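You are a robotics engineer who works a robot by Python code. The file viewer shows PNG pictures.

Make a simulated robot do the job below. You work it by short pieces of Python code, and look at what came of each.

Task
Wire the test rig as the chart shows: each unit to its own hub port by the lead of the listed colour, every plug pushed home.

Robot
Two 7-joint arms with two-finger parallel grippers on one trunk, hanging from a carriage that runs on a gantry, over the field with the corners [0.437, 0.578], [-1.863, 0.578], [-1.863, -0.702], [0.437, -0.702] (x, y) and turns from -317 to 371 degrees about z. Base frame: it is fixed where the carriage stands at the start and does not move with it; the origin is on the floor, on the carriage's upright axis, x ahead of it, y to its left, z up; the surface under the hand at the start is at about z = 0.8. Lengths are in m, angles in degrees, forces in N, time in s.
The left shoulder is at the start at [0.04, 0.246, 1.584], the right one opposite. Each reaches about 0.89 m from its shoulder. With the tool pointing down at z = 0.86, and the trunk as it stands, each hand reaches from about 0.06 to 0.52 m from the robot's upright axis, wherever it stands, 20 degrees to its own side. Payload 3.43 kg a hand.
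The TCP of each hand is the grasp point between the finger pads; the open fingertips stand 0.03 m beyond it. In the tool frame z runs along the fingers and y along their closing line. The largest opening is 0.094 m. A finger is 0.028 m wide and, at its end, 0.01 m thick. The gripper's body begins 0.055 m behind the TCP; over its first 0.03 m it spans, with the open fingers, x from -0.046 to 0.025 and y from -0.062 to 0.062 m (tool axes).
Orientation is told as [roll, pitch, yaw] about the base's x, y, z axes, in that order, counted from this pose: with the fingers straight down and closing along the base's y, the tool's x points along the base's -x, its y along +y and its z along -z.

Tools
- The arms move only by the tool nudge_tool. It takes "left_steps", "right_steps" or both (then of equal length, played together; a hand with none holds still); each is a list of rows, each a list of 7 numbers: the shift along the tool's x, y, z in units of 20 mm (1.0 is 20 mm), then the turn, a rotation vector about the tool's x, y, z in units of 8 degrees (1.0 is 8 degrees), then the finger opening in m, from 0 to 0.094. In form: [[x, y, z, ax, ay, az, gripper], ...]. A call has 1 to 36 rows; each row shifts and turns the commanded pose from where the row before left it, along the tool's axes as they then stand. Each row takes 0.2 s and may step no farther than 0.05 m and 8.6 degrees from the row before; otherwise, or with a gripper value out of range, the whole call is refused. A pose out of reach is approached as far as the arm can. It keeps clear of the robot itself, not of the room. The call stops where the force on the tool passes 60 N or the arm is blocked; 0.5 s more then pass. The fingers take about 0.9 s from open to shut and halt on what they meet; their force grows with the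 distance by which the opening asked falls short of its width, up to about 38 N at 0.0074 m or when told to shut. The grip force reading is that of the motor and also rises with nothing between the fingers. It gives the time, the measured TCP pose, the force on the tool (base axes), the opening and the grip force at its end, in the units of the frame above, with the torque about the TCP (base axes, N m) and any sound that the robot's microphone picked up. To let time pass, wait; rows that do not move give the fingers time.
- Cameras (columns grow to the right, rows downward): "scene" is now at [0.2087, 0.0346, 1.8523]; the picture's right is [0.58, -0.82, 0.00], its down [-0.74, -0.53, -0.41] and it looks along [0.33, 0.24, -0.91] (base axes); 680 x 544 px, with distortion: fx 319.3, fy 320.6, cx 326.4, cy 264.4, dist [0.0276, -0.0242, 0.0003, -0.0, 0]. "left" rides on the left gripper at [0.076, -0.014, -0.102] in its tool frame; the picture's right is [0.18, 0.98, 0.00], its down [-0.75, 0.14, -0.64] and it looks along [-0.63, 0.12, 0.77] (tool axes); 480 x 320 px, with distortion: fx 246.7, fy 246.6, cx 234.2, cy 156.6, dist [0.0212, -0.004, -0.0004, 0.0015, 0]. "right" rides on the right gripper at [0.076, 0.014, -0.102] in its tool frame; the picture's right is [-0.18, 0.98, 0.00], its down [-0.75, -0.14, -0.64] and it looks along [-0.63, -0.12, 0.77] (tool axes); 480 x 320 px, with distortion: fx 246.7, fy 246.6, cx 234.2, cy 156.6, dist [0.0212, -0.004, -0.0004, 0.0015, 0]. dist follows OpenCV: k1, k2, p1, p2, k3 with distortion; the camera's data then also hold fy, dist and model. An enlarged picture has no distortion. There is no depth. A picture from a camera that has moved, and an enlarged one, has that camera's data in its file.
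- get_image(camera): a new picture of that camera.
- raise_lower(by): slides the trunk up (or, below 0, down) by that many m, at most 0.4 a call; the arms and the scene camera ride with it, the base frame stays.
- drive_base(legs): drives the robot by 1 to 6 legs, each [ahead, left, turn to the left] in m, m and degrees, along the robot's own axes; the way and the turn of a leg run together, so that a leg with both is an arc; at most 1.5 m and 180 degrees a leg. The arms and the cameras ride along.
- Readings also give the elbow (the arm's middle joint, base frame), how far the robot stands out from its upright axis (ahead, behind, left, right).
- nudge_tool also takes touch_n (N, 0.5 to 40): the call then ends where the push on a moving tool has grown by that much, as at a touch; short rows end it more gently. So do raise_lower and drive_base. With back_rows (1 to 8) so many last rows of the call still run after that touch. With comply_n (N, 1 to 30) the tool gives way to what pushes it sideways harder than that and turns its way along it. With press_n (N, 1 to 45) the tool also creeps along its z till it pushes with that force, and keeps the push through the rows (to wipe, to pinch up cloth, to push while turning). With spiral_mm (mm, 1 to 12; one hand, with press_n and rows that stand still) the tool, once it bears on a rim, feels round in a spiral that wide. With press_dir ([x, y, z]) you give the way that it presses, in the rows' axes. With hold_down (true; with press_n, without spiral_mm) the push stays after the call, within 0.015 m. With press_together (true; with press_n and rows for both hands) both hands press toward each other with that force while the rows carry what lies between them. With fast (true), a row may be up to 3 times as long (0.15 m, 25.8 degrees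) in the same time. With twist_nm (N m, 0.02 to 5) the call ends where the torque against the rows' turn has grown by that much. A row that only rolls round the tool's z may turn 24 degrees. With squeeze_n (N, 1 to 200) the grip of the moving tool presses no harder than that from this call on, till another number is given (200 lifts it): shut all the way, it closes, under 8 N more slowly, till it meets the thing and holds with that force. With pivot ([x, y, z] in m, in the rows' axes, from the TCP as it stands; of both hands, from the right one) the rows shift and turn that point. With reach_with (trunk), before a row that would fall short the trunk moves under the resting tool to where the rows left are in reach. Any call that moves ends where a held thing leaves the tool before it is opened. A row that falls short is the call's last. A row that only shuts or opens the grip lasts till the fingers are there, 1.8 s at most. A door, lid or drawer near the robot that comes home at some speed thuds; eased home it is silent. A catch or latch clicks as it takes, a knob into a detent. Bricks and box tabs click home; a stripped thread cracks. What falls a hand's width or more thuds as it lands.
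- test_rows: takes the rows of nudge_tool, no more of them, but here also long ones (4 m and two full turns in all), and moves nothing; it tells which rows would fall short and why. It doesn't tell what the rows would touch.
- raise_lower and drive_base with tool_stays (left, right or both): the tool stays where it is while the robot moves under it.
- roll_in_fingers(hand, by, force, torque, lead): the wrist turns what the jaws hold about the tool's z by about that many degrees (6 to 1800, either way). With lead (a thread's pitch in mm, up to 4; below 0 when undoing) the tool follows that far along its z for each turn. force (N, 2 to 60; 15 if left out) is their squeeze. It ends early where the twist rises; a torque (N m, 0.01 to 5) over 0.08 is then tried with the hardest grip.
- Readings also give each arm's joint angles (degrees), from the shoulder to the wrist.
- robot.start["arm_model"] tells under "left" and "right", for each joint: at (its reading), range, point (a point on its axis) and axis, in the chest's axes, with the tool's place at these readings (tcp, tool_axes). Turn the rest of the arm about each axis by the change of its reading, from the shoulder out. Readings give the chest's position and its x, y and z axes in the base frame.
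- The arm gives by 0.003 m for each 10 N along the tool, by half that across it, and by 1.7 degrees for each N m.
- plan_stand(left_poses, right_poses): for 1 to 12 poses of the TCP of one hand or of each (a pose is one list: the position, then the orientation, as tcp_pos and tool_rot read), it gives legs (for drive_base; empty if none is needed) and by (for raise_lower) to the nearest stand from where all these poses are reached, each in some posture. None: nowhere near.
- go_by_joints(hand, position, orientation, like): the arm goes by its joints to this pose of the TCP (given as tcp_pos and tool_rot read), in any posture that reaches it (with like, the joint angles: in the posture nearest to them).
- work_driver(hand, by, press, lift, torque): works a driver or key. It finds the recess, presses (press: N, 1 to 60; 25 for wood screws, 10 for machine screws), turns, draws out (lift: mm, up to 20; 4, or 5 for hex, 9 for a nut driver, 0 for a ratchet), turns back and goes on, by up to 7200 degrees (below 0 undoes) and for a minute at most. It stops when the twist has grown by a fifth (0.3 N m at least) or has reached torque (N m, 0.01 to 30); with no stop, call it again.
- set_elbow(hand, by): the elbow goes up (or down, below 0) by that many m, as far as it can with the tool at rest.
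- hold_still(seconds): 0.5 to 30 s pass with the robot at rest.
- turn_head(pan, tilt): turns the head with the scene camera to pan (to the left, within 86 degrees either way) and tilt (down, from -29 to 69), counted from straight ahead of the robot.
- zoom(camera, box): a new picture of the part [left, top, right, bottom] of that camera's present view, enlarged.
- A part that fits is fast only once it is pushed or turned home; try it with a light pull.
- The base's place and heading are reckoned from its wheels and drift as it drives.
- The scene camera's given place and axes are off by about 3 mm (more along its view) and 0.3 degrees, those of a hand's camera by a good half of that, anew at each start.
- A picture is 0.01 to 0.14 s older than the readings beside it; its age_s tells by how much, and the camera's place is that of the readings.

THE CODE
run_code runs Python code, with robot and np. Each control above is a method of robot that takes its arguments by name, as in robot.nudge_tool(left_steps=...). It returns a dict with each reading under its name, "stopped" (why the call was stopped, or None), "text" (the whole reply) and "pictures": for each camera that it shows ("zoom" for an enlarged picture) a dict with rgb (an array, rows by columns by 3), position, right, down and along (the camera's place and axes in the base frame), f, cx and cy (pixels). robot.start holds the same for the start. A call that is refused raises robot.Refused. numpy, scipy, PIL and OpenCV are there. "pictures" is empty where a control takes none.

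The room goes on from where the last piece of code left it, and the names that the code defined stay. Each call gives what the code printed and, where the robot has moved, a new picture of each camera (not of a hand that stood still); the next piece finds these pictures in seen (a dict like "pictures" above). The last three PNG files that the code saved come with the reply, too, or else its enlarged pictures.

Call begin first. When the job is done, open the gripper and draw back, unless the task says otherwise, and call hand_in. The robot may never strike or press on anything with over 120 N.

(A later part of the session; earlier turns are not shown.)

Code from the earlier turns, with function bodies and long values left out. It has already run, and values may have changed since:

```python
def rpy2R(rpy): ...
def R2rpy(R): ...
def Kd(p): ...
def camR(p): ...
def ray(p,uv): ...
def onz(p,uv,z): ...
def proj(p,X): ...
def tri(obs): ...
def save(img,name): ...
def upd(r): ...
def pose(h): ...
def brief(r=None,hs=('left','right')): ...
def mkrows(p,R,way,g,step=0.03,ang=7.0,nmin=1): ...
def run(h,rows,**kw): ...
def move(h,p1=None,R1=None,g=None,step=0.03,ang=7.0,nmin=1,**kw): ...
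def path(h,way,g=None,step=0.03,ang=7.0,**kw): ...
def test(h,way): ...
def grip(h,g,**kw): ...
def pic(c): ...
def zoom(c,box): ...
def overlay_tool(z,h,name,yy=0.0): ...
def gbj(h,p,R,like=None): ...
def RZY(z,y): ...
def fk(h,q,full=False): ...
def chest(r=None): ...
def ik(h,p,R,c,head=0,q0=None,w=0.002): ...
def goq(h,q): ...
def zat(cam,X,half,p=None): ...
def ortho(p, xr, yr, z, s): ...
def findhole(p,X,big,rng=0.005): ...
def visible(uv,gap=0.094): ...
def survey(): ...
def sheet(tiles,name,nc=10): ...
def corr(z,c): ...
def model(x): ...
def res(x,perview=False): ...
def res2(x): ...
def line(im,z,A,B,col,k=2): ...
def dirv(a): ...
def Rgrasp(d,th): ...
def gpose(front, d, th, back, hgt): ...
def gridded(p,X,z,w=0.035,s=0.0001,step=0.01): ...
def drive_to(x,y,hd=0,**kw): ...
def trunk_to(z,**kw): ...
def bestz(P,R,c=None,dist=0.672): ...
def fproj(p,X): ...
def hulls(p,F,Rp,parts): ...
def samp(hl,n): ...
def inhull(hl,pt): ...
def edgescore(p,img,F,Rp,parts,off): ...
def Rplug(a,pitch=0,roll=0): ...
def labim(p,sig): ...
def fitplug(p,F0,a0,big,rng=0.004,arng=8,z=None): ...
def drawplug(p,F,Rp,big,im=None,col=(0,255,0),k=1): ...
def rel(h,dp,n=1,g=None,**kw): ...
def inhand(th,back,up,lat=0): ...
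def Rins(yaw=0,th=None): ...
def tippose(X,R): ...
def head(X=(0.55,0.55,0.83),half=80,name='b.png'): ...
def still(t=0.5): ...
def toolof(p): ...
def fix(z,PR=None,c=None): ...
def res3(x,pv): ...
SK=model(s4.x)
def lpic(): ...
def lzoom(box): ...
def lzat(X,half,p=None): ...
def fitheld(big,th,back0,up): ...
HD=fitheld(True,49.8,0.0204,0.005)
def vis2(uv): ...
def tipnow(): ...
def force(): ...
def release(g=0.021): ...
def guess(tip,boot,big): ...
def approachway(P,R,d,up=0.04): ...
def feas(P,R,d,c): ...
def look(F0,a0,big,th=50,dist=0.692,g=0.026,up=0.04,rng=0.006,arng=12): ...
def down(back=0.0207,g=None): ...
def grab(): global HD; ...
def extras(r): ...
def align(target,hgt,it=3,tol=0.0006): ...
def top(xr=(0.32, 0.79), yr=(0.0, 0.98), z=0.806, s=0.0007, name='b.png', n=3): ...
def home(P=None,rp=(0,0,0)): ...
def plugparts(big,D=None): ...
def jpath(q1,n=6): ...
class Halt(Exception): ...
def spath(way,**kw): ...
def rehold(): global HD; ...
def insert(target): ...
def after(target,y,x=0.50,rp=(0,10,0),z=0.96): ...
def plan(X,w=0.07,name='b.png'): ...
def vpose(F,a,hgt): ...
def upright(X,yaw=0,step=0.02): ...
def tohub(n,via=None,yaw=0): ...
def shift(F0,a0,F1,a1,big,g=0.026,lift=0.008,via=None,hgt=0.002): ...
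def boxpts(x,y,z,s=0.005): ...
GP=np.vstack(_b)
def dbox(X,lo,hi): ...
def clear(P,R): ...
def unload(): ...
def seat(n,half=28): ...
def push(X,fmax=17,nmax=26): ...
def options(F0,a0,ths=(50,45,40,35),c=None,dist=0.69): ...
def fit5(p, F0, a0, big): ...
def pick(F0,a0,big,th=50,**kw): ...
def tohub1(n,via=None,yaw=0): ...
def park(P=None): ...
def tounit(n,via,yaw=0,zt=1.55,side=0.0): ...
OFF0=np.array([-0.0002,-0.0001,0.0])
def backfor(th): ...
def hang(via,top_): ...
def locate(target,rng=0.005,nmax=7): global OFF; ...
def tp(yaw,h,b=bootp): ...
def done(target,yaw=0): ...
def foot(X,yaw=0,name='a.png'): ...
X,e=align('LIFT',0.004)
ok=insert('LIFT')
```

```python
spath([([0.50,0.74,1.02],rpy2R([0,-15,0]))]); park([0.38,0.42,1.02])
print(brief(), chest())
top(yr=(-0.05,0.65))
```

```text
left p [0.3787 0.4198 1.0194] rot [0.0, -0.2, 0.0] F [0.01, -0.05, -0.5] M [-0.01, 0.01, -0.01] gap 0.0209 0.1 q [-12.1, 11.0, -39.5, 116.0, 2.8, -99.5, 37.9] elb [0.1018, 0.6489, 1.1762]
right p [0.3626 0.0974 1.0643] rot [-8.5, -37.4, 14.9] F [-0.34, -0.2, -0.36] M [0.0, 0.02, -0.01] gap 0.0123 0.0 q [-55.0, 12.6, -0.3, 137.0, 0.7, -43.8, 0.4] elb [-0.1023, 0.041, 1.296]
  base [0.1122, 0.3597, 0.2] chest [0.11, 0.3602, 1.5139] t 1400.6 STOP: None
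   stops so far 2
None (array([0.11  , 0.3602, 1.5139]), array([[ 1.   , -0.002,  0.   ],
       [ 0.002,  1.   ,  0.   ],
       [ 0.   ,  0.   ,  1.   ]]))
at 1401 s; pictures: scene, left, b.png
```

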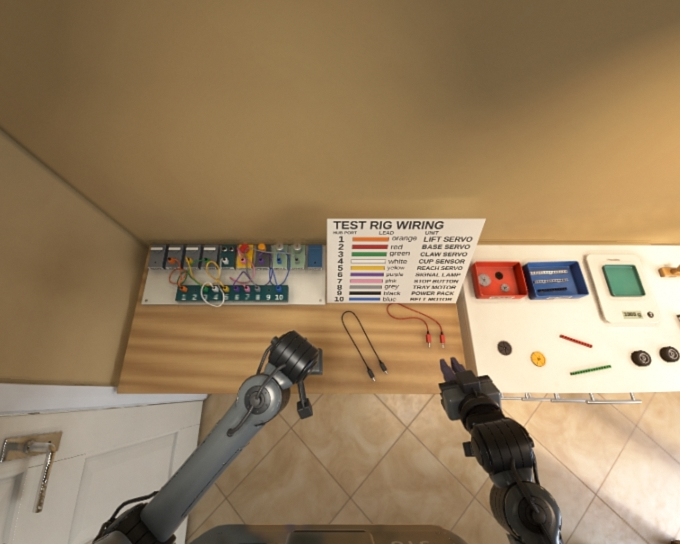

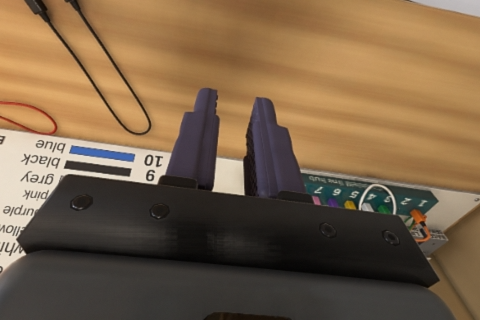

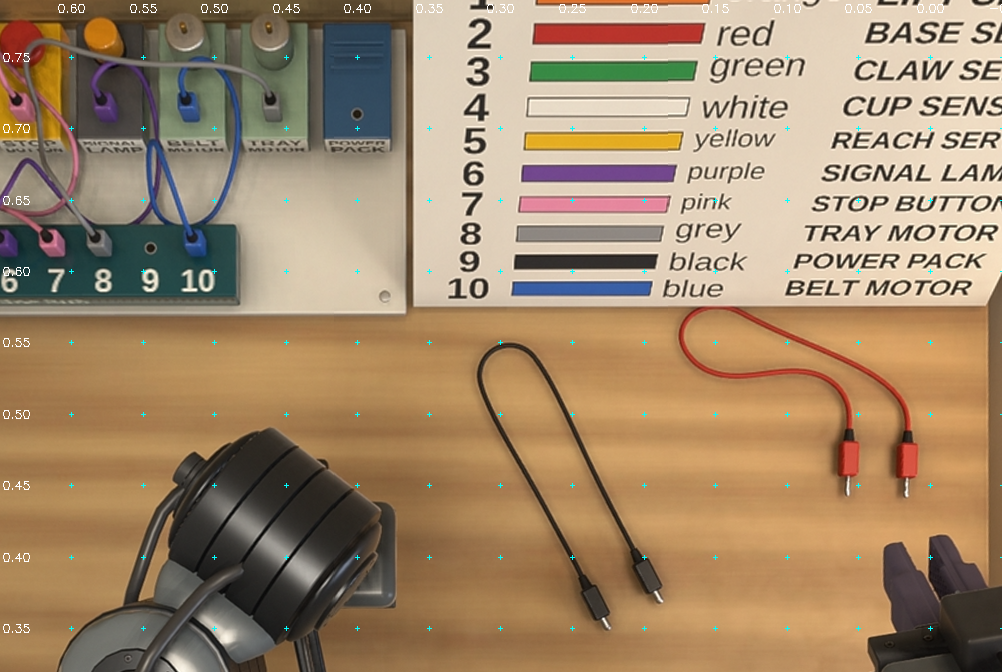

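```python
for n in ['POWER','h9','h2','BASE']:
  for yaw in (0,-10,-20,-30,-40,15):
    P,R=tippose(SK[n]-[0,0,0.014],Rins(yaw)); print(n,yaw,P,clear(P,R))
print(GP.min(0),GP.max(0),GP.shape)
FA,aA=guess((0.350,0.224),(0.387,0.242),True); FB,aB=guess((0.369,0.188),(0.406,0.205),True); print(FA,aA,FB,aB)
for cy in (0.10,0.15,0.2):
    options(FA,aA,ths=(50,45),c=(0.112,cy))
head((0.66,0.40,0.85),60,'b.png')
```

```text
POWER 0 [0.6771 0.401  0.8681] {'hub': 61, 'units': 79, 'tops': 77, 'plugs': 45, 'chart': 16, 'wall': 103}
POWER -10 [0.6775 0.4053 0.8681] {'hub': 60, 'units': 71, 'tops': 69, 'plugs': 39, 'chart': 21, 'wall': 99}
POWER -20 [0.6786 0.4095 0.8681] {'hub': 51, 'units': 63, 'tops': 61, 'plugs': 42, 'chart': 26, 'wall': 92}
POWER -30 [0.6805 0.4134 0.8681] {'hub': 43, 'units': 56, 'tops': 51, 'plugs': 40, 'chart': 33, 'wall': 79}
POWER -40 [0.6829 0.4169 0.8681] {'hub': 40, 'units': 54, 'tops': 40, 'plugs': 25, 'chart': 40, 'wall': 66}
POWER 15 [0.6779 0.3946 0.8681] {'hub': 69, 'units': 76, 'tops': 85, 'plugs': 65, 'chart': 2, 'wall': 97}
h9 0 [0.5858 0.541  0.8681] {'hub': 73, 'units': 141, 'tops': 153, 'plugs': 66, 'chart': 140, 'wall': 195}
h9 -10 [0.5862 0.5453 0.8681] {'hub': 67, 'units': 132, 'tops': 147, 'plugs': 58, 'chart': 151, 'wall': 190}
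h9 -20 [0.5874 0.5494 0.8681] {'hub': 62, 'units': 122, 'tops': 135, 'plugs': 50, 'chart': 163, 'wall': 183}
h9 -30 [0.5892 0.5533 0.8681] {'hub': 60, 'units': 113, 'tops': 123, 'plugs': 39, 'chart': 175, 'wall': 170}
h9 -40 [0.5917 0.5569 0.8681] {'hub': 60, 'units': 103, 'tops': 111, 'plugs': 27, 'chart': 187, 'wall': 157}
h9 15 [0.5867 0.5346 0.8681] {'hub': 66, 'units': 127, 'tops': 141, 'plugs': 60, 'chart': 122, 'wall': 188}
h2 0 [0.5856 0.7651 0.8681] {'hub': 73, 'units': 141, 'tops': 153, 'plugs': 66, 'chart': 347, 'wall': 146}
h2 -10 [0.586  0.7694 0.8681] {'hub': 68, 'units': 132, 'tops': 147, 'plugs': 61, 'chart': 356, 'wall': 127}
h2 -20 [0.5871 0.7736 0.8681] {'hub': 65, 'units': 123, 'tops': 135, 'plugs': 57, 'chart': 367, 'wall': 106}
h2 -30 [0.5889 0.7775 0.8681] {'hub': 62, 'units': 114, 'tops': 123, 'plugs': 54, 'chart': 379, 'wall': 81}
h2 -40 [0.5914 0.781  0.8681] {'hub': 61, 'units': 103, 'tops': 111, 'plugs': 51, 'chart': 392, 'wall': 61}
h2 15 [0.5864 0.7587 0.8681] {'hub': 64, 'units': 127, 'tops': 141, 'plugs': 54, 'chart': 327, 'wall': 158}
BASE 0 [0.6765 0.9053 0.8681] {'hub': 62, 'units': 79, 'tops': 78, 'plugs': 45, 'chart': 477, 'wall': 6}
BASE -10 [0.6769 0.9096 0.8681] {'hub': 68, 'units': 77, 'tops': 74, 'plugs': 58, 'chart': 485, 'wall': -13}
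BASE -20 [0.678  0.9137 0.8681] {'hub': 77, 'units': 75, 'tops': 71, 'plugs': 73, 'chart': 495, 'wall': -34}
BASE -30 [0.6798 0.9177 0.8681] {'hub': 89, 'units': 73, 'tops': 67, 'plugs': 83, 'chart': 506, 'wall': -59}
BASE -40 [0.6823 0.9212 0.8681] {'hub': 103, 'units': 72, 'tops': 64, 'plugs': 89, 'chart': 519, 'wall': -79}
BASE 15 [0.6773 0.8989 0.8681] {'hub': 47, 'units': 67, 'tops': 65, 'plugs': 39, 'chart': 453, 'wall': 18}
[-0.055 -0.064 -0.245] [ 0.106  0.064 -0.055] (6845, 3)
[0.3573 0.2276 0.806 ] 205.94229548987164 [0.376  0.1912 0.806 ] 204.67686317033701
50 [0.112  0.1    1.5348] {'hub': 159, 'units': 156, 'tops': 197, 'plugs': 175, 'chart': 86, 'wall': 205} [ 17.  -9.  17.  32.   7. -94.  11.] every row is in reach
45 [0.112  0.1    1.5544] {'hub': 174, 'units': 172, 'tops': 214, 'plugs': 188, 'chart': 103, 'wall': 215} [ 16.  -9.  16.  32.   6. -88.  12.] every row is in reach
50 [0.112  0.15   1.5292] {'hub': 159, 'units': 156, 'tops': 197, 'plugs': 175, 'chart': 86, 'wall': 205} [ 17. -13.  15.  32.   8. -93.  14.] every row is in reach
45 [0.112  0.15   1.5485] {'hub': 174, 'units': 172, 'tops': 214, 'plugs': 188, 'chart': 103, 'wall': 215} [ 16. -13.  14.  32.   8. -87.  15.] every row is in reach
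50 [0.112  0.2    1.5192] {'hub': 159, 'units': 156, 'tops': 197, 'plugs': 175, 'chart': 86, 'wall': 205} [ 17. -17.  13.  31.  10. -92.  17.] every row is in reach
45 [0.112  0.2    1.5381] {'hub': 174, 'units': 172, 'tops': 214, 'plugs': 188, 'chart': 103, 'wall': 215} [ 16. -17.  11.  31.   9. -86.  18.] every row is in reach
at 1401 s; pictures: scene, b.png
```

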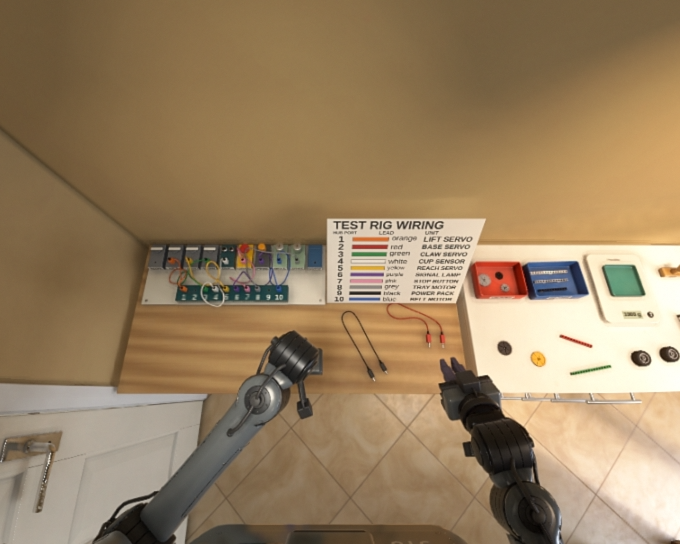

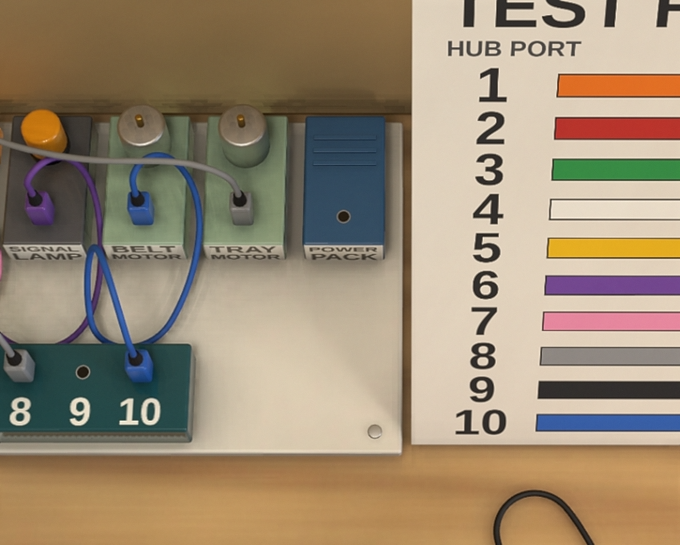

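```python
drive_to(0.112,0.18,0); still(); brief(hs=['left'])
pick(FA,aA,True,th=50); print({k:v for k,v in HD.items() if k!='im'})
```

```text
left p [0.3791 0.2378 1.0198] rot [-0.1, -0.2, -0.1] F [-0.09, 0.01, 0.02] M [-0.01, 0.03, -0.01] gap 0.0209 0.1 q [-12.1, 11.0, -39.5, 116.0, 2.8, -99.5, 37.9] elb [0.1019, 0.4715, 1.1782]
  base [0.1102, 0.1789, 0.2] chest [0.1092, 0.1804, 1.5138] t 1402.9 STOP: None
   stops so far 2
left p [0.3894 0.2438 0.8703] rot [0.0, 49.9, 25.9] F [-0.13, -0.14, -0.05] M [0.02, -0.01, 0.03] gap 0.0258 0.0 q [23.1, -9.1, 14.8, 17.9, -32.5, -85.2, 53.1] elb [0.3092, 0.3823, 1.2679]
  base [0.1102, 0.1789, 0.2] chest [0.1096, 0.1808, 1.5639] t 1408.9 STOP: None
   stops so far 2
fit [0.3598 0.2314 0.806 ] 206.3 1.84
{'hub': 155, 'units': 152, 'tops': 193, 'plugs': 170, 'chart': 84, 'wall': 203}
corner [0.376  0.2408 0.7996] F [ 0.17  0.2  -0.15] touch
fit [0.3582 0.2307 0.8056] 206.7 2.01 back 20.4 side -1.0
gap 0.0108 38.3 [-0.27  0.29 -0.17]
gap 0.0105 [-0.19 -0.22  0.06] th 49.80007374581973
held: back 20.3 lat 0.2 score 0.85
{'Ft': array([0.0031, 0.0002, 0.0421]), 'Rt': array([[ 0.6455,  0.    ,  0.7638],
       [ 0.    , -1.    ,  0.    ],
       [ 0.7638,  0.    , -0.6455]]), 'big': True, 'th': np.float64(49.80007374581973), 'up': 0.0052, 'back': np.float64(0.020298053071223104), 'lat': np.float64(0.0001999999999999997), 'sc': 0.8482392430305481, 'tip': array([0.0092, 0.0002, 0.0494]), 'raw': array([[[146, 106,  69],
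        [148, 107,  70],
        [148, 107,  70],
        ...,
        [119,  97,  72],
        [118,  96,  73],
        [117,  95,  72]],

       [[148, 108,  70],
        [148, 107,  70],
        [146, 106,  69],
        ...,
        [118,  95,  71],
        [119,  96,  73],
        [118,  96,  72]],

       [[149, 108,  70],
        [148, 108,  70],
        [146, 107,  69],
        ...,
        [119,  96,  72],
        [120,  97,  74],
        [120,  97,  74]],

       ...,

       [[156, 119,  79],
        [158, 121,  81],
        [160, 123,  82],
        ...,
        [142, 106,  69],
        [142, 105,  68],
        [141, 105,  68]],

       [[159, 121,  80],
        [161, 123,  82],
        [160, 122,  81],
        ...,
        [142, 106,  69],
        [141, 105,  68],
        [142, 106,  69]],

       [[159, 121,  79],
        [158, 119,  78],
        [161, 122,  81],
        ...,
        [143, 106,  70],
        [142, 107,  70],
        [143, 108,  72]]], shape=(320, 480, 3), dtype=uint8)}
at 1417 s; pictures: scene, right, left, a.png, b.png, c.png
```

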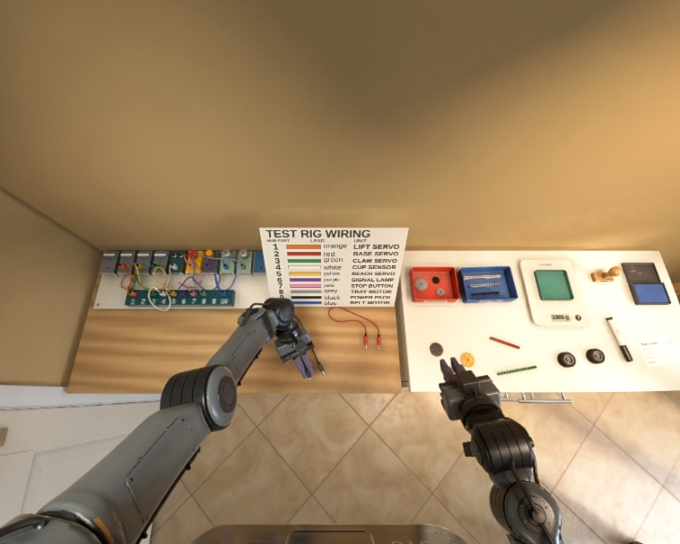

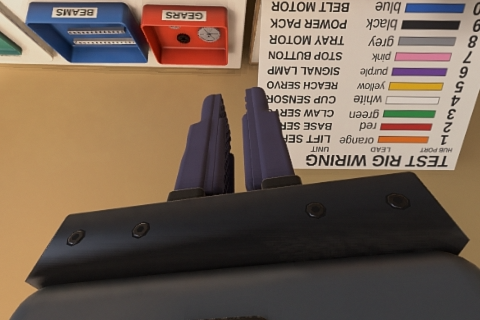

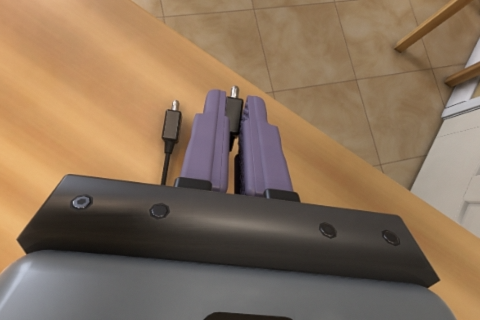

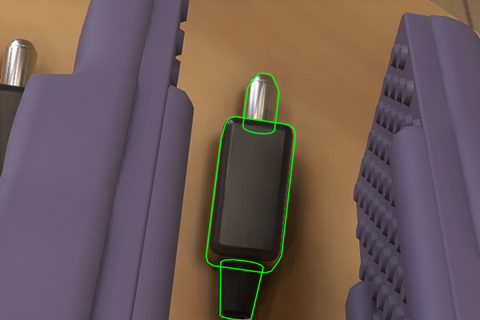

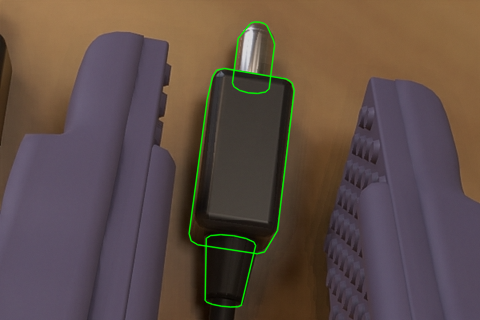

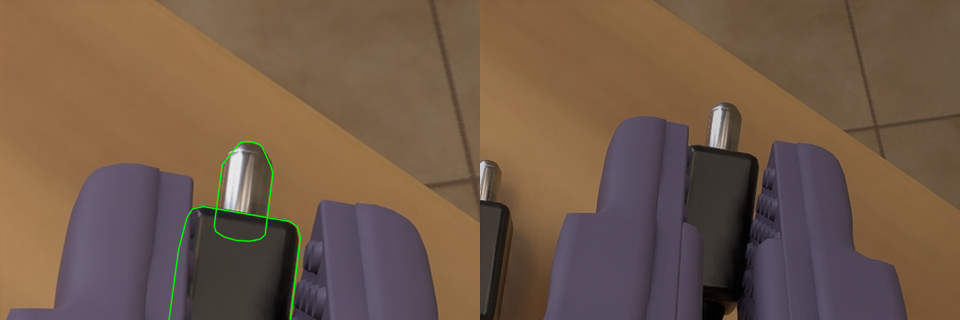

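```python
tohub1('h9',via=[0.50,0.54,0.93])
```

```text
tip min z on the way 0.806
left p [0.5863 0.5389 0.8961] rot [-0.2, -40.1, 0.1] F [0.25, 0.23, -0.2] M [-0.03, -0.02, -0.01] gap 0.0108 38.2 q [-1.1, 8.5, 8.3, 59.9, -12.6, -18.8, 3.5] elb [0.1787, 0.4806, 1.247]
  base [0.1102, 0.1789, 0.2] chest [0.1095, 0.1804, 1.5843] t 1429.7 STOP: None
   stops so far 2
held: back 20.3 lat -0.0 score 0.90
at 1430 s; pictures: scene, right, left, a.png, b.png
```

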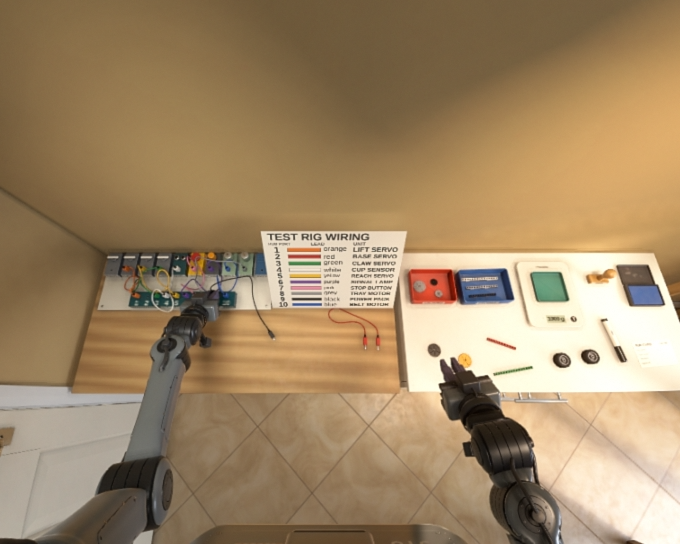

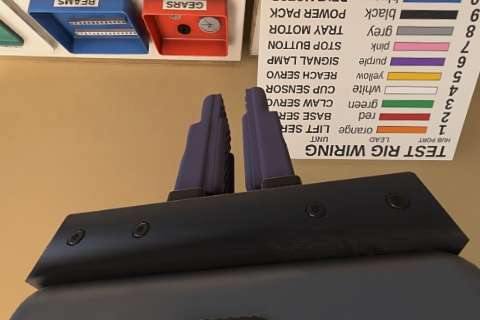

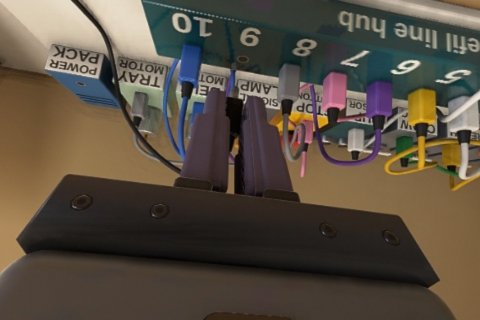

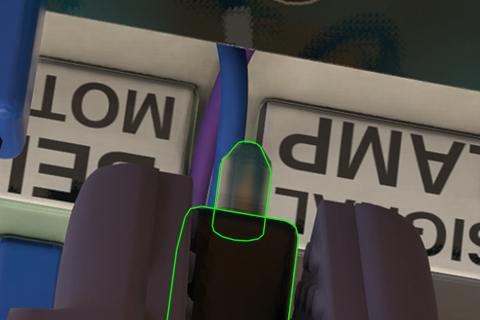

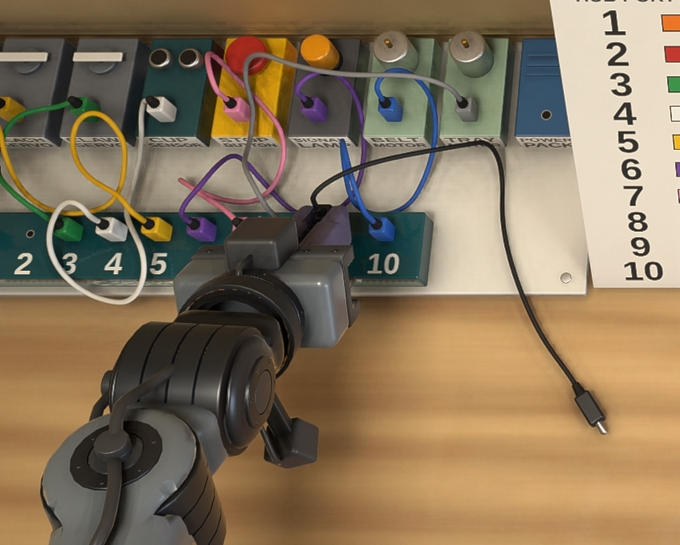

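```python
X,e=align('h9',0.008); foot(X)
```

```text
located by [('h9', 0.02), ('POWER', 0.02)] of 2 OFF [-1.2  0.2 -0.3]
  err mm [ -1.7019   2.3536 -10.6855]
located by [('h9', 0.01), ('POWER', 0.01)] of 2 OFF [-0.2 -0.1  0.2]
  err mm [-0.553  -0.0889  0.4587]
at 1431 s; pictures: scene, left, a.png
```

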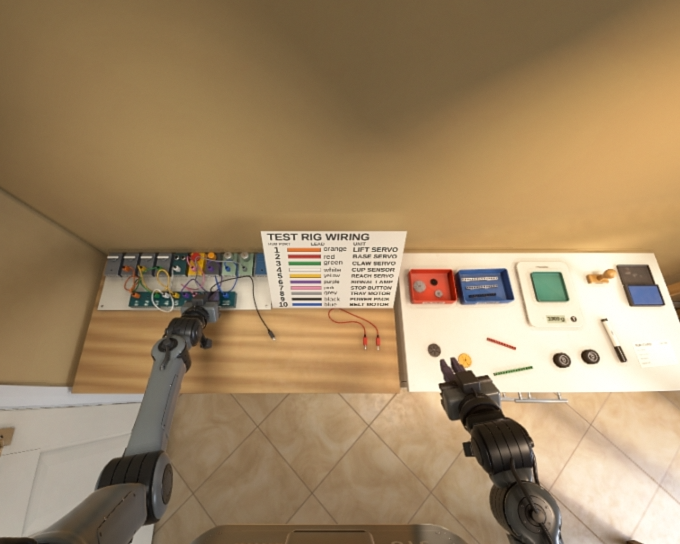

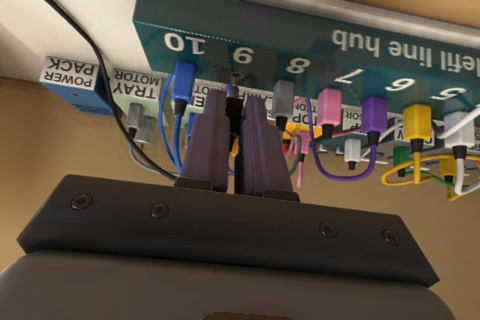

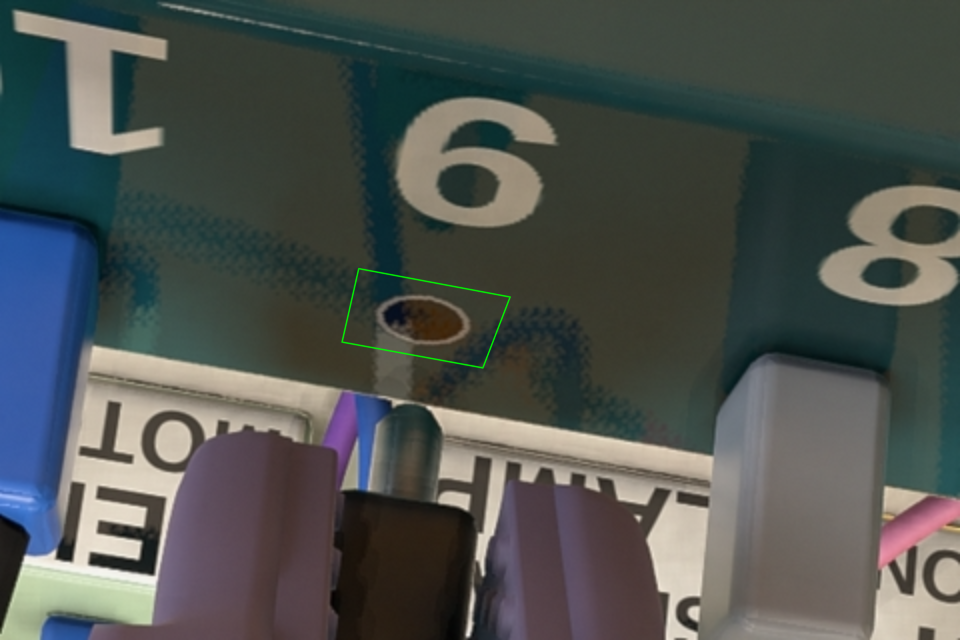

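```python
ok=insert('h9'); print(ok)
if ok: done('h9')
```

```text
located by [('h9', 0.01), ('POWER', 0.01)] of 2 OFF [-0.2 -0.1  0.2]
  err mm [-0.553  -0.0889 -3.5413]
located by [('h9', 0.01), ('POWER', 0.0)] of 2 OFF [ 0.4  0.4 -0. ]
  err mm [-0.8917 -0.0429 -0.4626]
located by [('h9', 0.03), ('POWER', 0.01)] of 2 OFF [-1.6 -0.5 -1.2]
  err mm [ 0.495  -0.0644 -0.6118]
STOPPED stopped in row 6 (left hand): the force on the tool changed by as much as was asked; the commanded pose now lies on the row's line, as far along as the tool got
tip-X [ 1.2334 -0.6926  0.942 ] [1.17 0.32 0.22]
-0.4:(1,-0,2) 2.6:(1,0,3) 3.1:(1,-0,4) 3.3:(-2,-1,5) 4.9:(-2,-1,9) 5.9:(-3,-1,10) 6.2:(-2,-0,8) 8.7:(-2,-0,8)* 8.9:(-2,-1,11) 9.0:(-3,-2,14) 8.9:(-5,-2,20)
heard [('heard', 'snap')] depth 8.9 of 9.5 gap 0.0108
OK
True
unloaded [1.9  0.98 2.37]
located by [('POWER', 0.01)] of 1 OFF [ 0.6  0.  -0.1]
at 1455 s; pictures: scene, left, a.png, c.png
```

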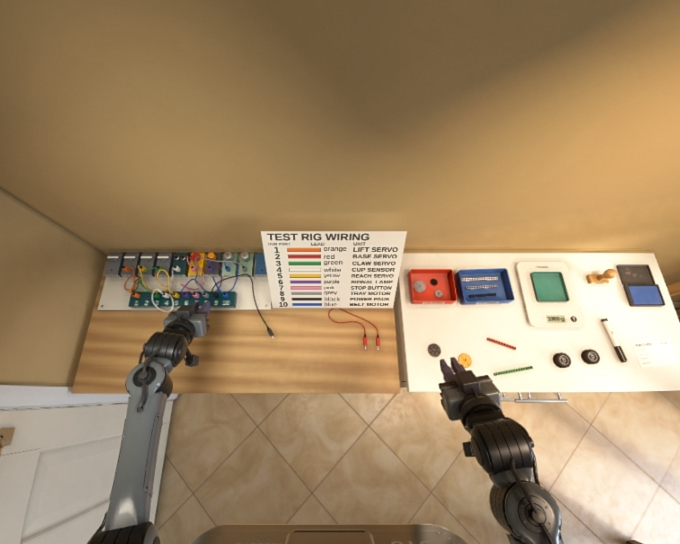

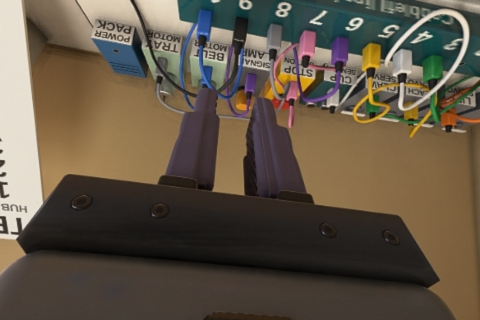

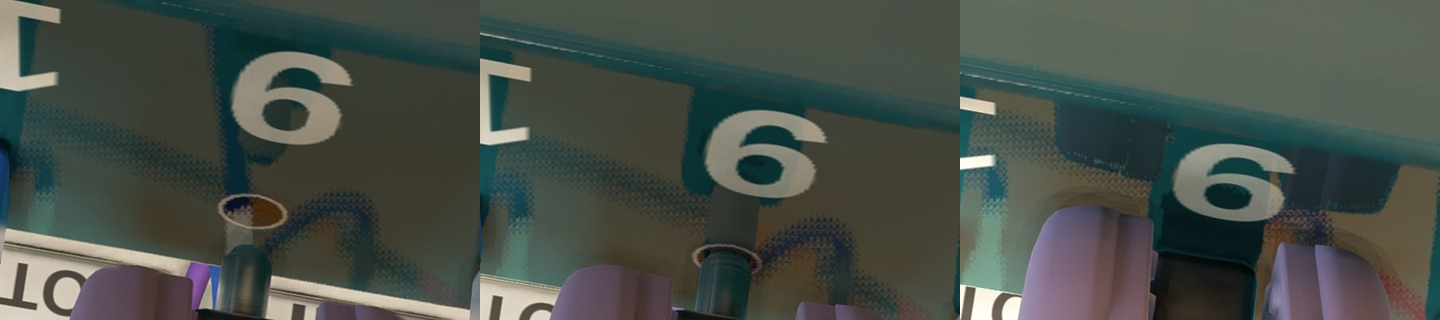

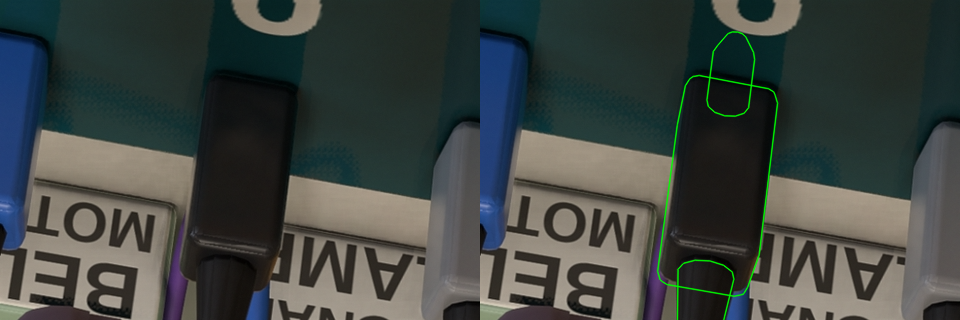

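```python
spath([([0.48,0.54,1.02],rpy2R([0,-15,0]))]); park([0.38,0.55,1.02]); top(yr=(0.1,0.7))
```

```text
at 1459 s; pictures: scene, left, b.png
```

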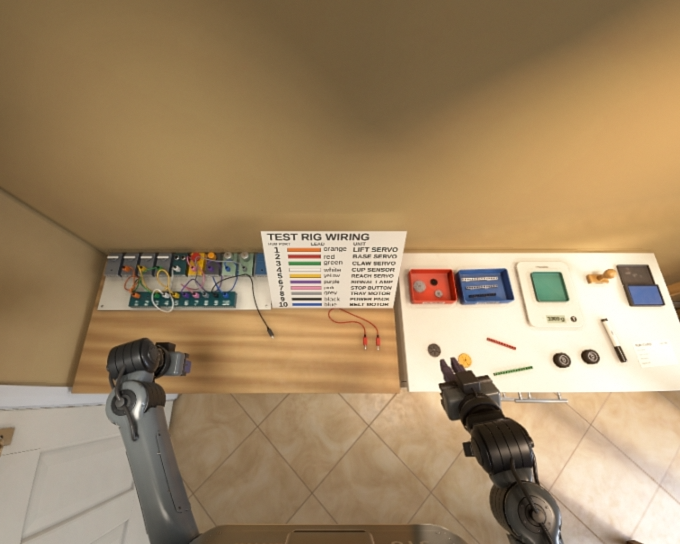

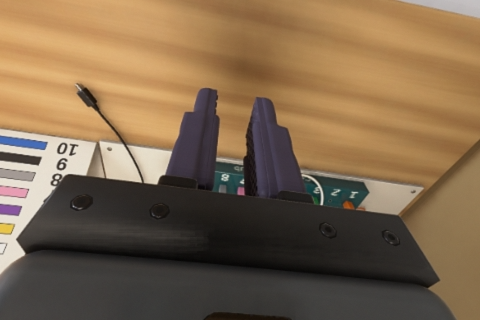

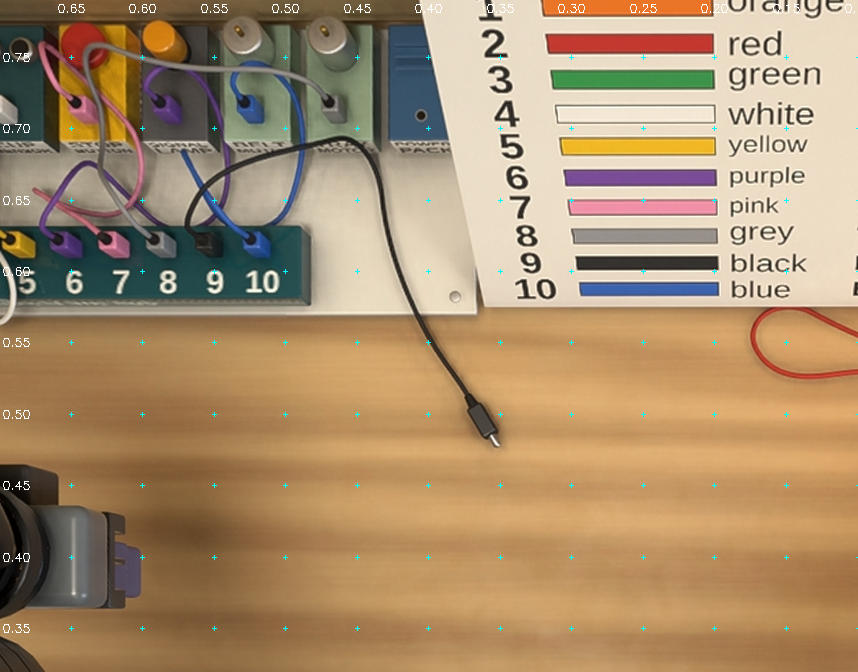

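```python
F0,a0=guess((0.478,0.351),(0.514,0.372),True); print(F0,a0, clear(*vpose(F0,a0,0.002)))
options(F0,a0,ths=(50,))
F1=np.array([0.395,0.375,0.806]); a1=200; options(F1,a1,ths=(50,))
trunk_to(1.52); still()
F,a=shift(F0,a0,F1,a1,True)
```

```text
[0.4855 0.3554 0.806 ] 210.25643716352926 {'hub': 105, 'units': 144, 'tops': 188, 'plugs': 129, 'chart': 73, 'wall': 227}
50 [0.1111 0.1807 1.4374] {'hub': 37, 'units': 62, 'tops': 56, 'plugs': 43, 'chart': 6, 'wall': 84} [  30.   -5.   19.   31.   10. -107.   11.] every row is in reach
50 [0.1111 0.1807 1.5045] {'hub': 67, 'units': 107, 'tops': 118, 'plugs': 58, 'chart': 73, 'wall': 159} [  21.   -4.   14.   32.    5. -101.    7.] every row is in reach
fit [0.487  0.3587 0.806 ] 210.8 1.83
gap 0.0109
pull [-0.17 -0.02 -0.4 ]
now [0.4142 0.3738 0.806 ] 202.7 1.05
at 1477 s; pictures: scene, right, left, a.png, d.png
```

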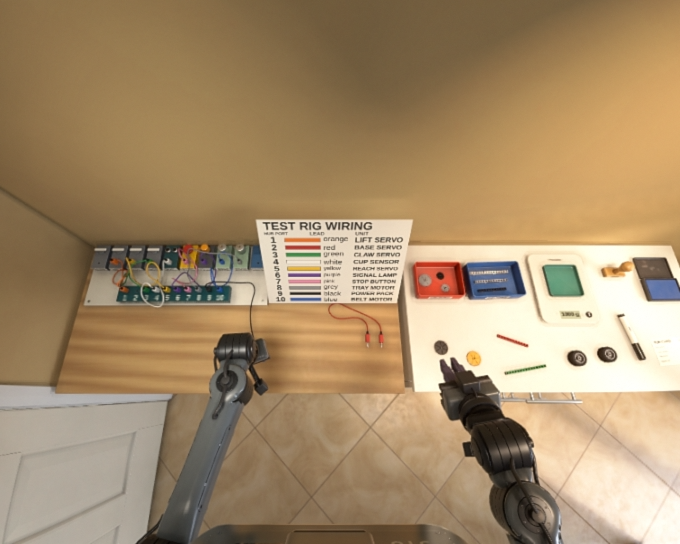

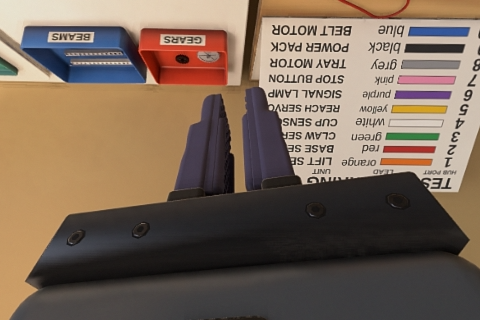

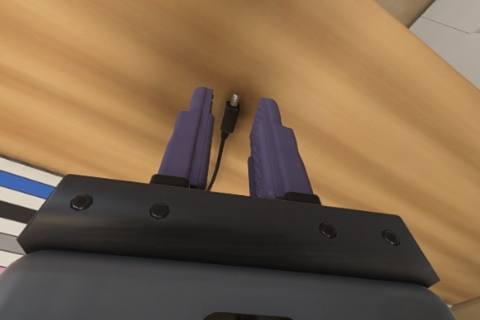

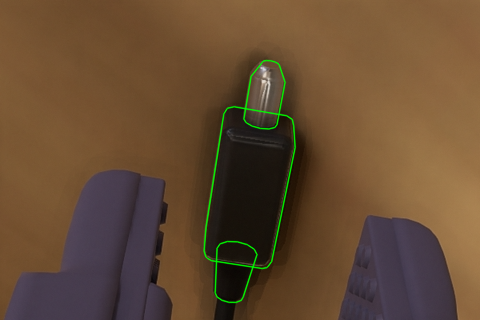

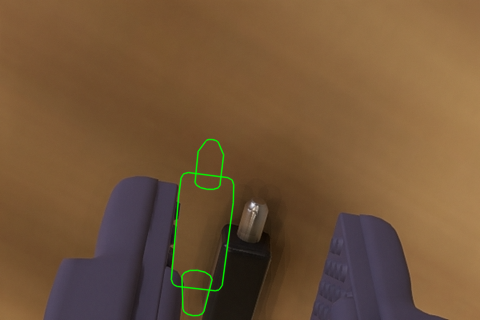

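```python
Fg=np.array([0.421,0.385,0.806]); z=lzat(Fg-dirv(203)*0.01,70); F,a,sc=fitplug(z,Fg,203,True,rng=0.008,arng=12); print(F,a,sc); save(drawplug(z,F,Rplug(a),True),'a.png'); options(F,a,ths=(50,))
```

```text
[0.421 0.388 0.806] 195.7801188879508 1.8903617858886719
50 [0.1106 0.1799 1.4803] {'hub': 44, 'units': 87, 'tops': 93, 'plugs': 52, 'chart': 55, 'wall': 128} [  24.   -3.   11.   32.    5. -105.    5.] every row is in reach
at 1477 s; pictures: scene, a.png
```

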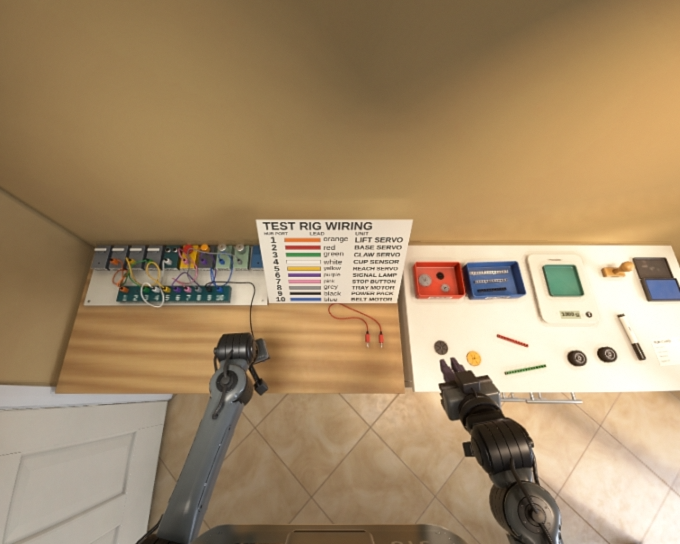

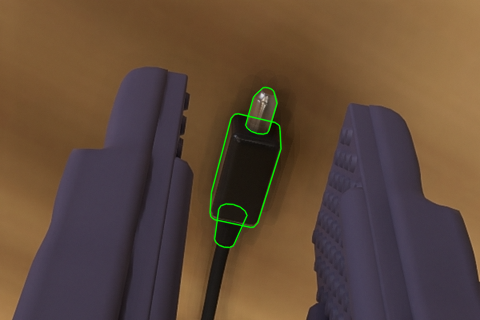

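```python
pick(F,a,True,th=50)
```

```text
left p [0.4533 0.3969 0.8702] rot [-0.2, 50.1, 15.8] F [-0.31, 0.13, 0.51] M [-0.01, 0.0, 0.02] gap 0.0256 0.1 q [25.2, -2.4, 11.8, 29.2, 0.8, -103.3, 8.4] elb [0.3187, 0.4199, 1.2297]
  base [0.1102, 0.1789, 0.2] chest [0.1108, 0.1801, 1.5233] t 1480.5 STOP: None
   stops so far 2
fit [0.4202 0.3875 0.806 ] 195.5 2.21
{'hub': 45, 'units': 87, 'tops': 94, 'plugs': 53, 'chart': 55, 'wall': 129}
corner [0.4428 0.3931 0.7999] F [-0.11  0.    0.18] touch
fit [0.4225 0.3877 0.8058] 195.5 1.63 back 21.0 side 0.3
gap 0.0107 37.8 [ 0.32 -0.32  0.31]
gap 0.0107 [-0.3  -0.24 -0.25] th 50.001830595258966
held: back 20.1 lat -0.3 score 0.77
at 1488 s; pictures: scene, right, left, a.png, b.png, c.png
```

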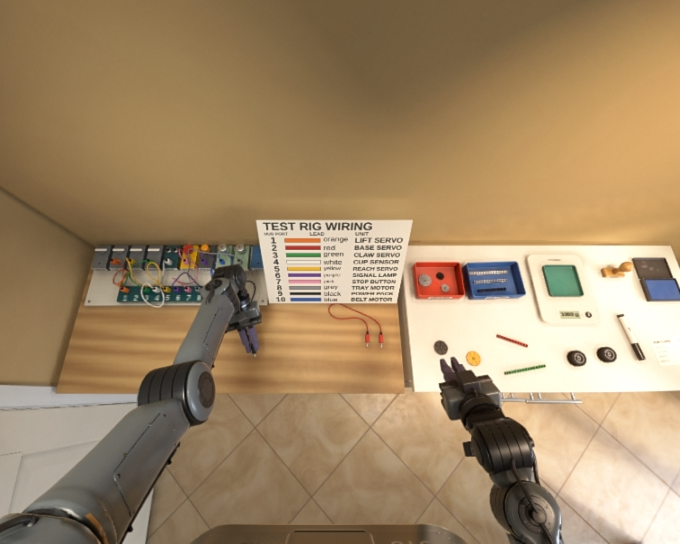

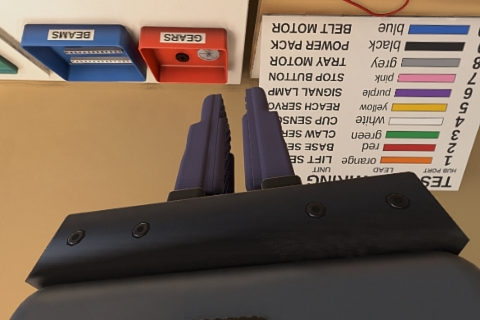

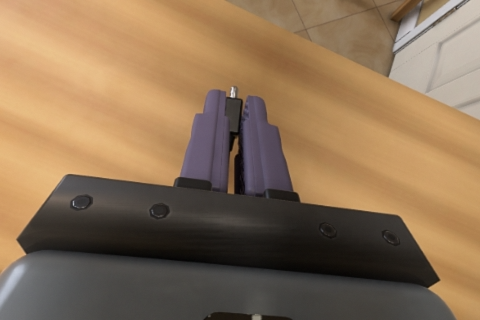

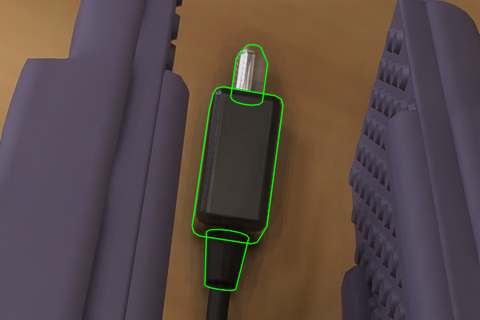

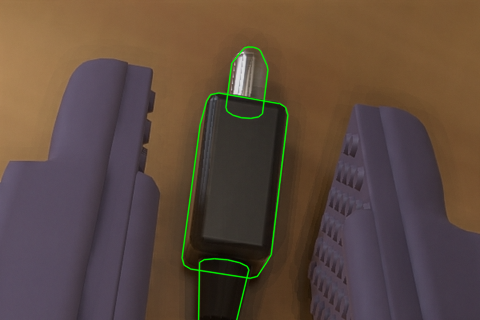

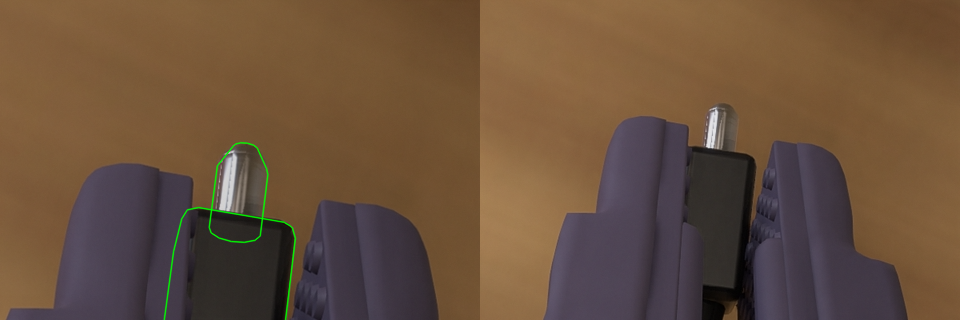

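```python
yaw=-18; X=SK['POWER']
for d in ([-0.05,0,0.16],[0.005,0,0.13],[0.003,0,0.03],[0,0,-0.0095]):
    P,R=tippose(X+d,Rins(yaw)); q=ik('left',P,R,np.r_[chest()[0][:2],1.55]); print(d,clear(P,R),q)
tounit('POWER',via=[0.52,0.44,0.95],yaw=yaw,zt=1.55)
```

```text
[-0.05, 0, 0.16] {'hub': 225, 'units': 239, 'tops': 225, 'plugs': 194, 'chart': 170, 'wall': 145} (array([ -4.,   7.,   2.,  95., -28., -48.,  11.]), 0.0, 0.0, array([0.16, 0.47, 1.21]))
[0.005, 0, 0.13] {'hub': 182, 'units': 195, 'tops': 172, 'plugs': 161, 'chart': 110, 'wall': 90} (array([  6.,   6.,   1.,  79., -24., -43.,   5.]), 0.0, 0.0, array([0.22, 0.46, 1.22]))
[0.003, 0, 0.03] {'hub': 86, 'units': 99, 'tops': 90, 'plugs': 72, 'chart': 48, 'wall': 92} (array([ 12.,   6.,  -3.,  55., -17., -26.,  -1.]), 0.0, 0.0, array([0.25, 0.46, 1.23]))
[0, 0, -0.0095] {'hub': 54, 'units': 64, 'tops': 62, 'plugs': 41, 'chart': 25, 'wall': 95} (array([ 17.,   5.,  -4.,  40., -15., -17.,  -4.]), 0.0, 0.0, array([0.28, 0.45, 1.24]))
tip min z on the way 0.830
left p [0.6807 0.409  0.8967] rot [0.2, -39.5, -18.3] F [0.15, 0.07, 0.23] M [0.0, 0.02, -0.02] gap 0.0107 38.3 q [13.1, 1.5, 5.0, 50.9, -16.5, -25.8, -11.0] elb [0.2578, 0.4381, 1.2273]
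  base [0.1102, 0.1789, 0.2] chest [0.1104, 0.1811, 1.5505] t 1504.0 STOP: None
   stops so far 2
held: back 20.2 lat -0.2 score 0.82
at 1504 s; pictures: scene, right, left, a.png, b.png
```

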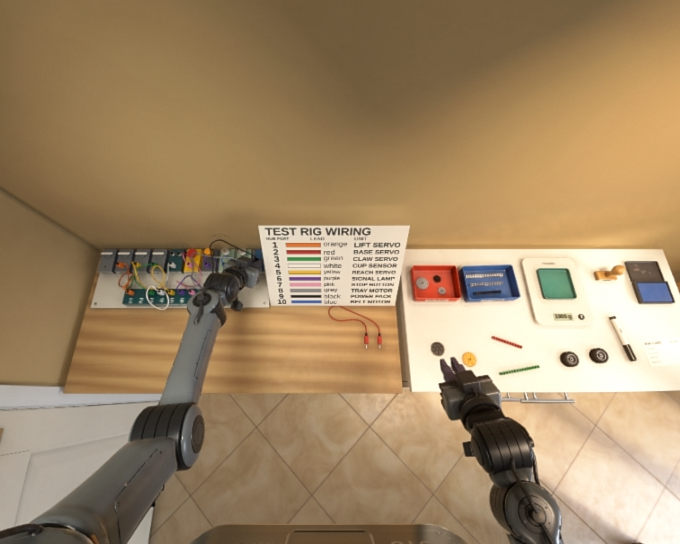

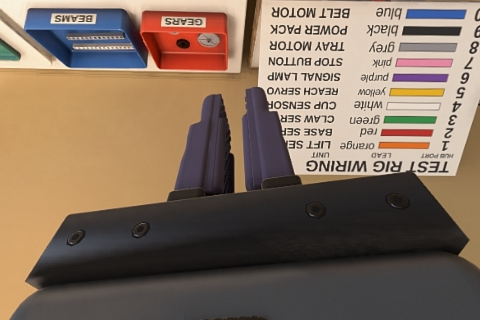

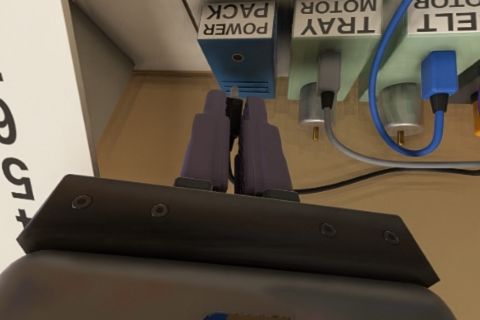

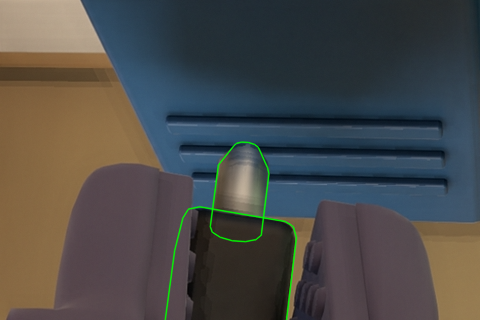

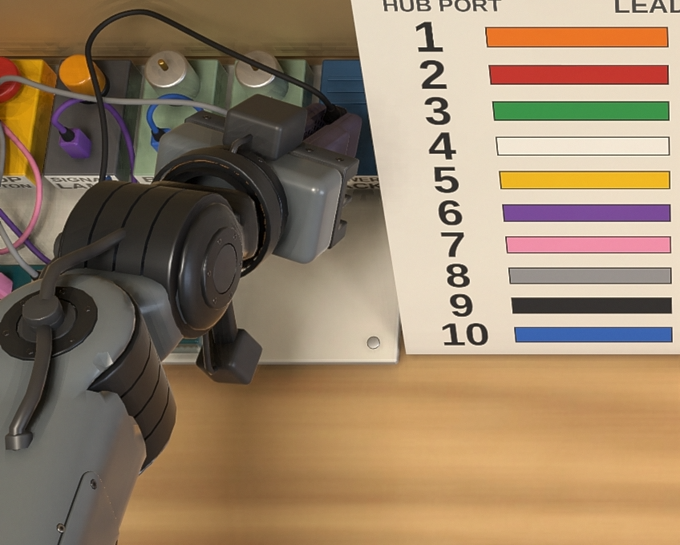

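```python
X,e=align('POWER',0.008)
ok=insert('POWER'); print(ok)
if ok: done('POWER',yaw=-18)
```

```text
located by [('POWER', 0.01)] of 1 OFF [-0.4  0.2 -0.2]
  err mm [ -2.3952  -0.1173 -11.0216]
located by [('POWER', 0.02)] of 1 OFF [ 0.6 -0.6  0.7]
  err mm [ 1.2053 -0.4984  1.161 ]
located by [('POWER', 0.01)] of 1 OFF [-1.1  0.3 -0.8]
  err mm [-0.4675  0.888   0.3474]
located by [('POWER', 0.01)] of 1 OFF [-0.3 -0.5 -0.2]
  err mm [-0.4465 -0.7296 -0.3587]
located by [('POWER', 0.01)] of 1 OFF [-0.3 -0.5 -0.2]
  err mm [-0.4465 -0.7296 -4.3587]
located by [('POWER', 0.01)] of 1 OFF [0.2 0.1 0.8]
  err mm [ 1.1343  0.2328 -0.7285]
located by [('POWER', 0.01)] of 1 OFF [-0.1 -0.5 -0.2]
  err mm [-0.0769 -0.6857  0.4093]
located by [('POWER', 0.01)] of 1 OFF [-0.3  0.1 -0.4]
  err mm [-0.7557  1.0831 -0.0588]
not lined up
False
at 1511 s; pictures: scene, left, a.png
```

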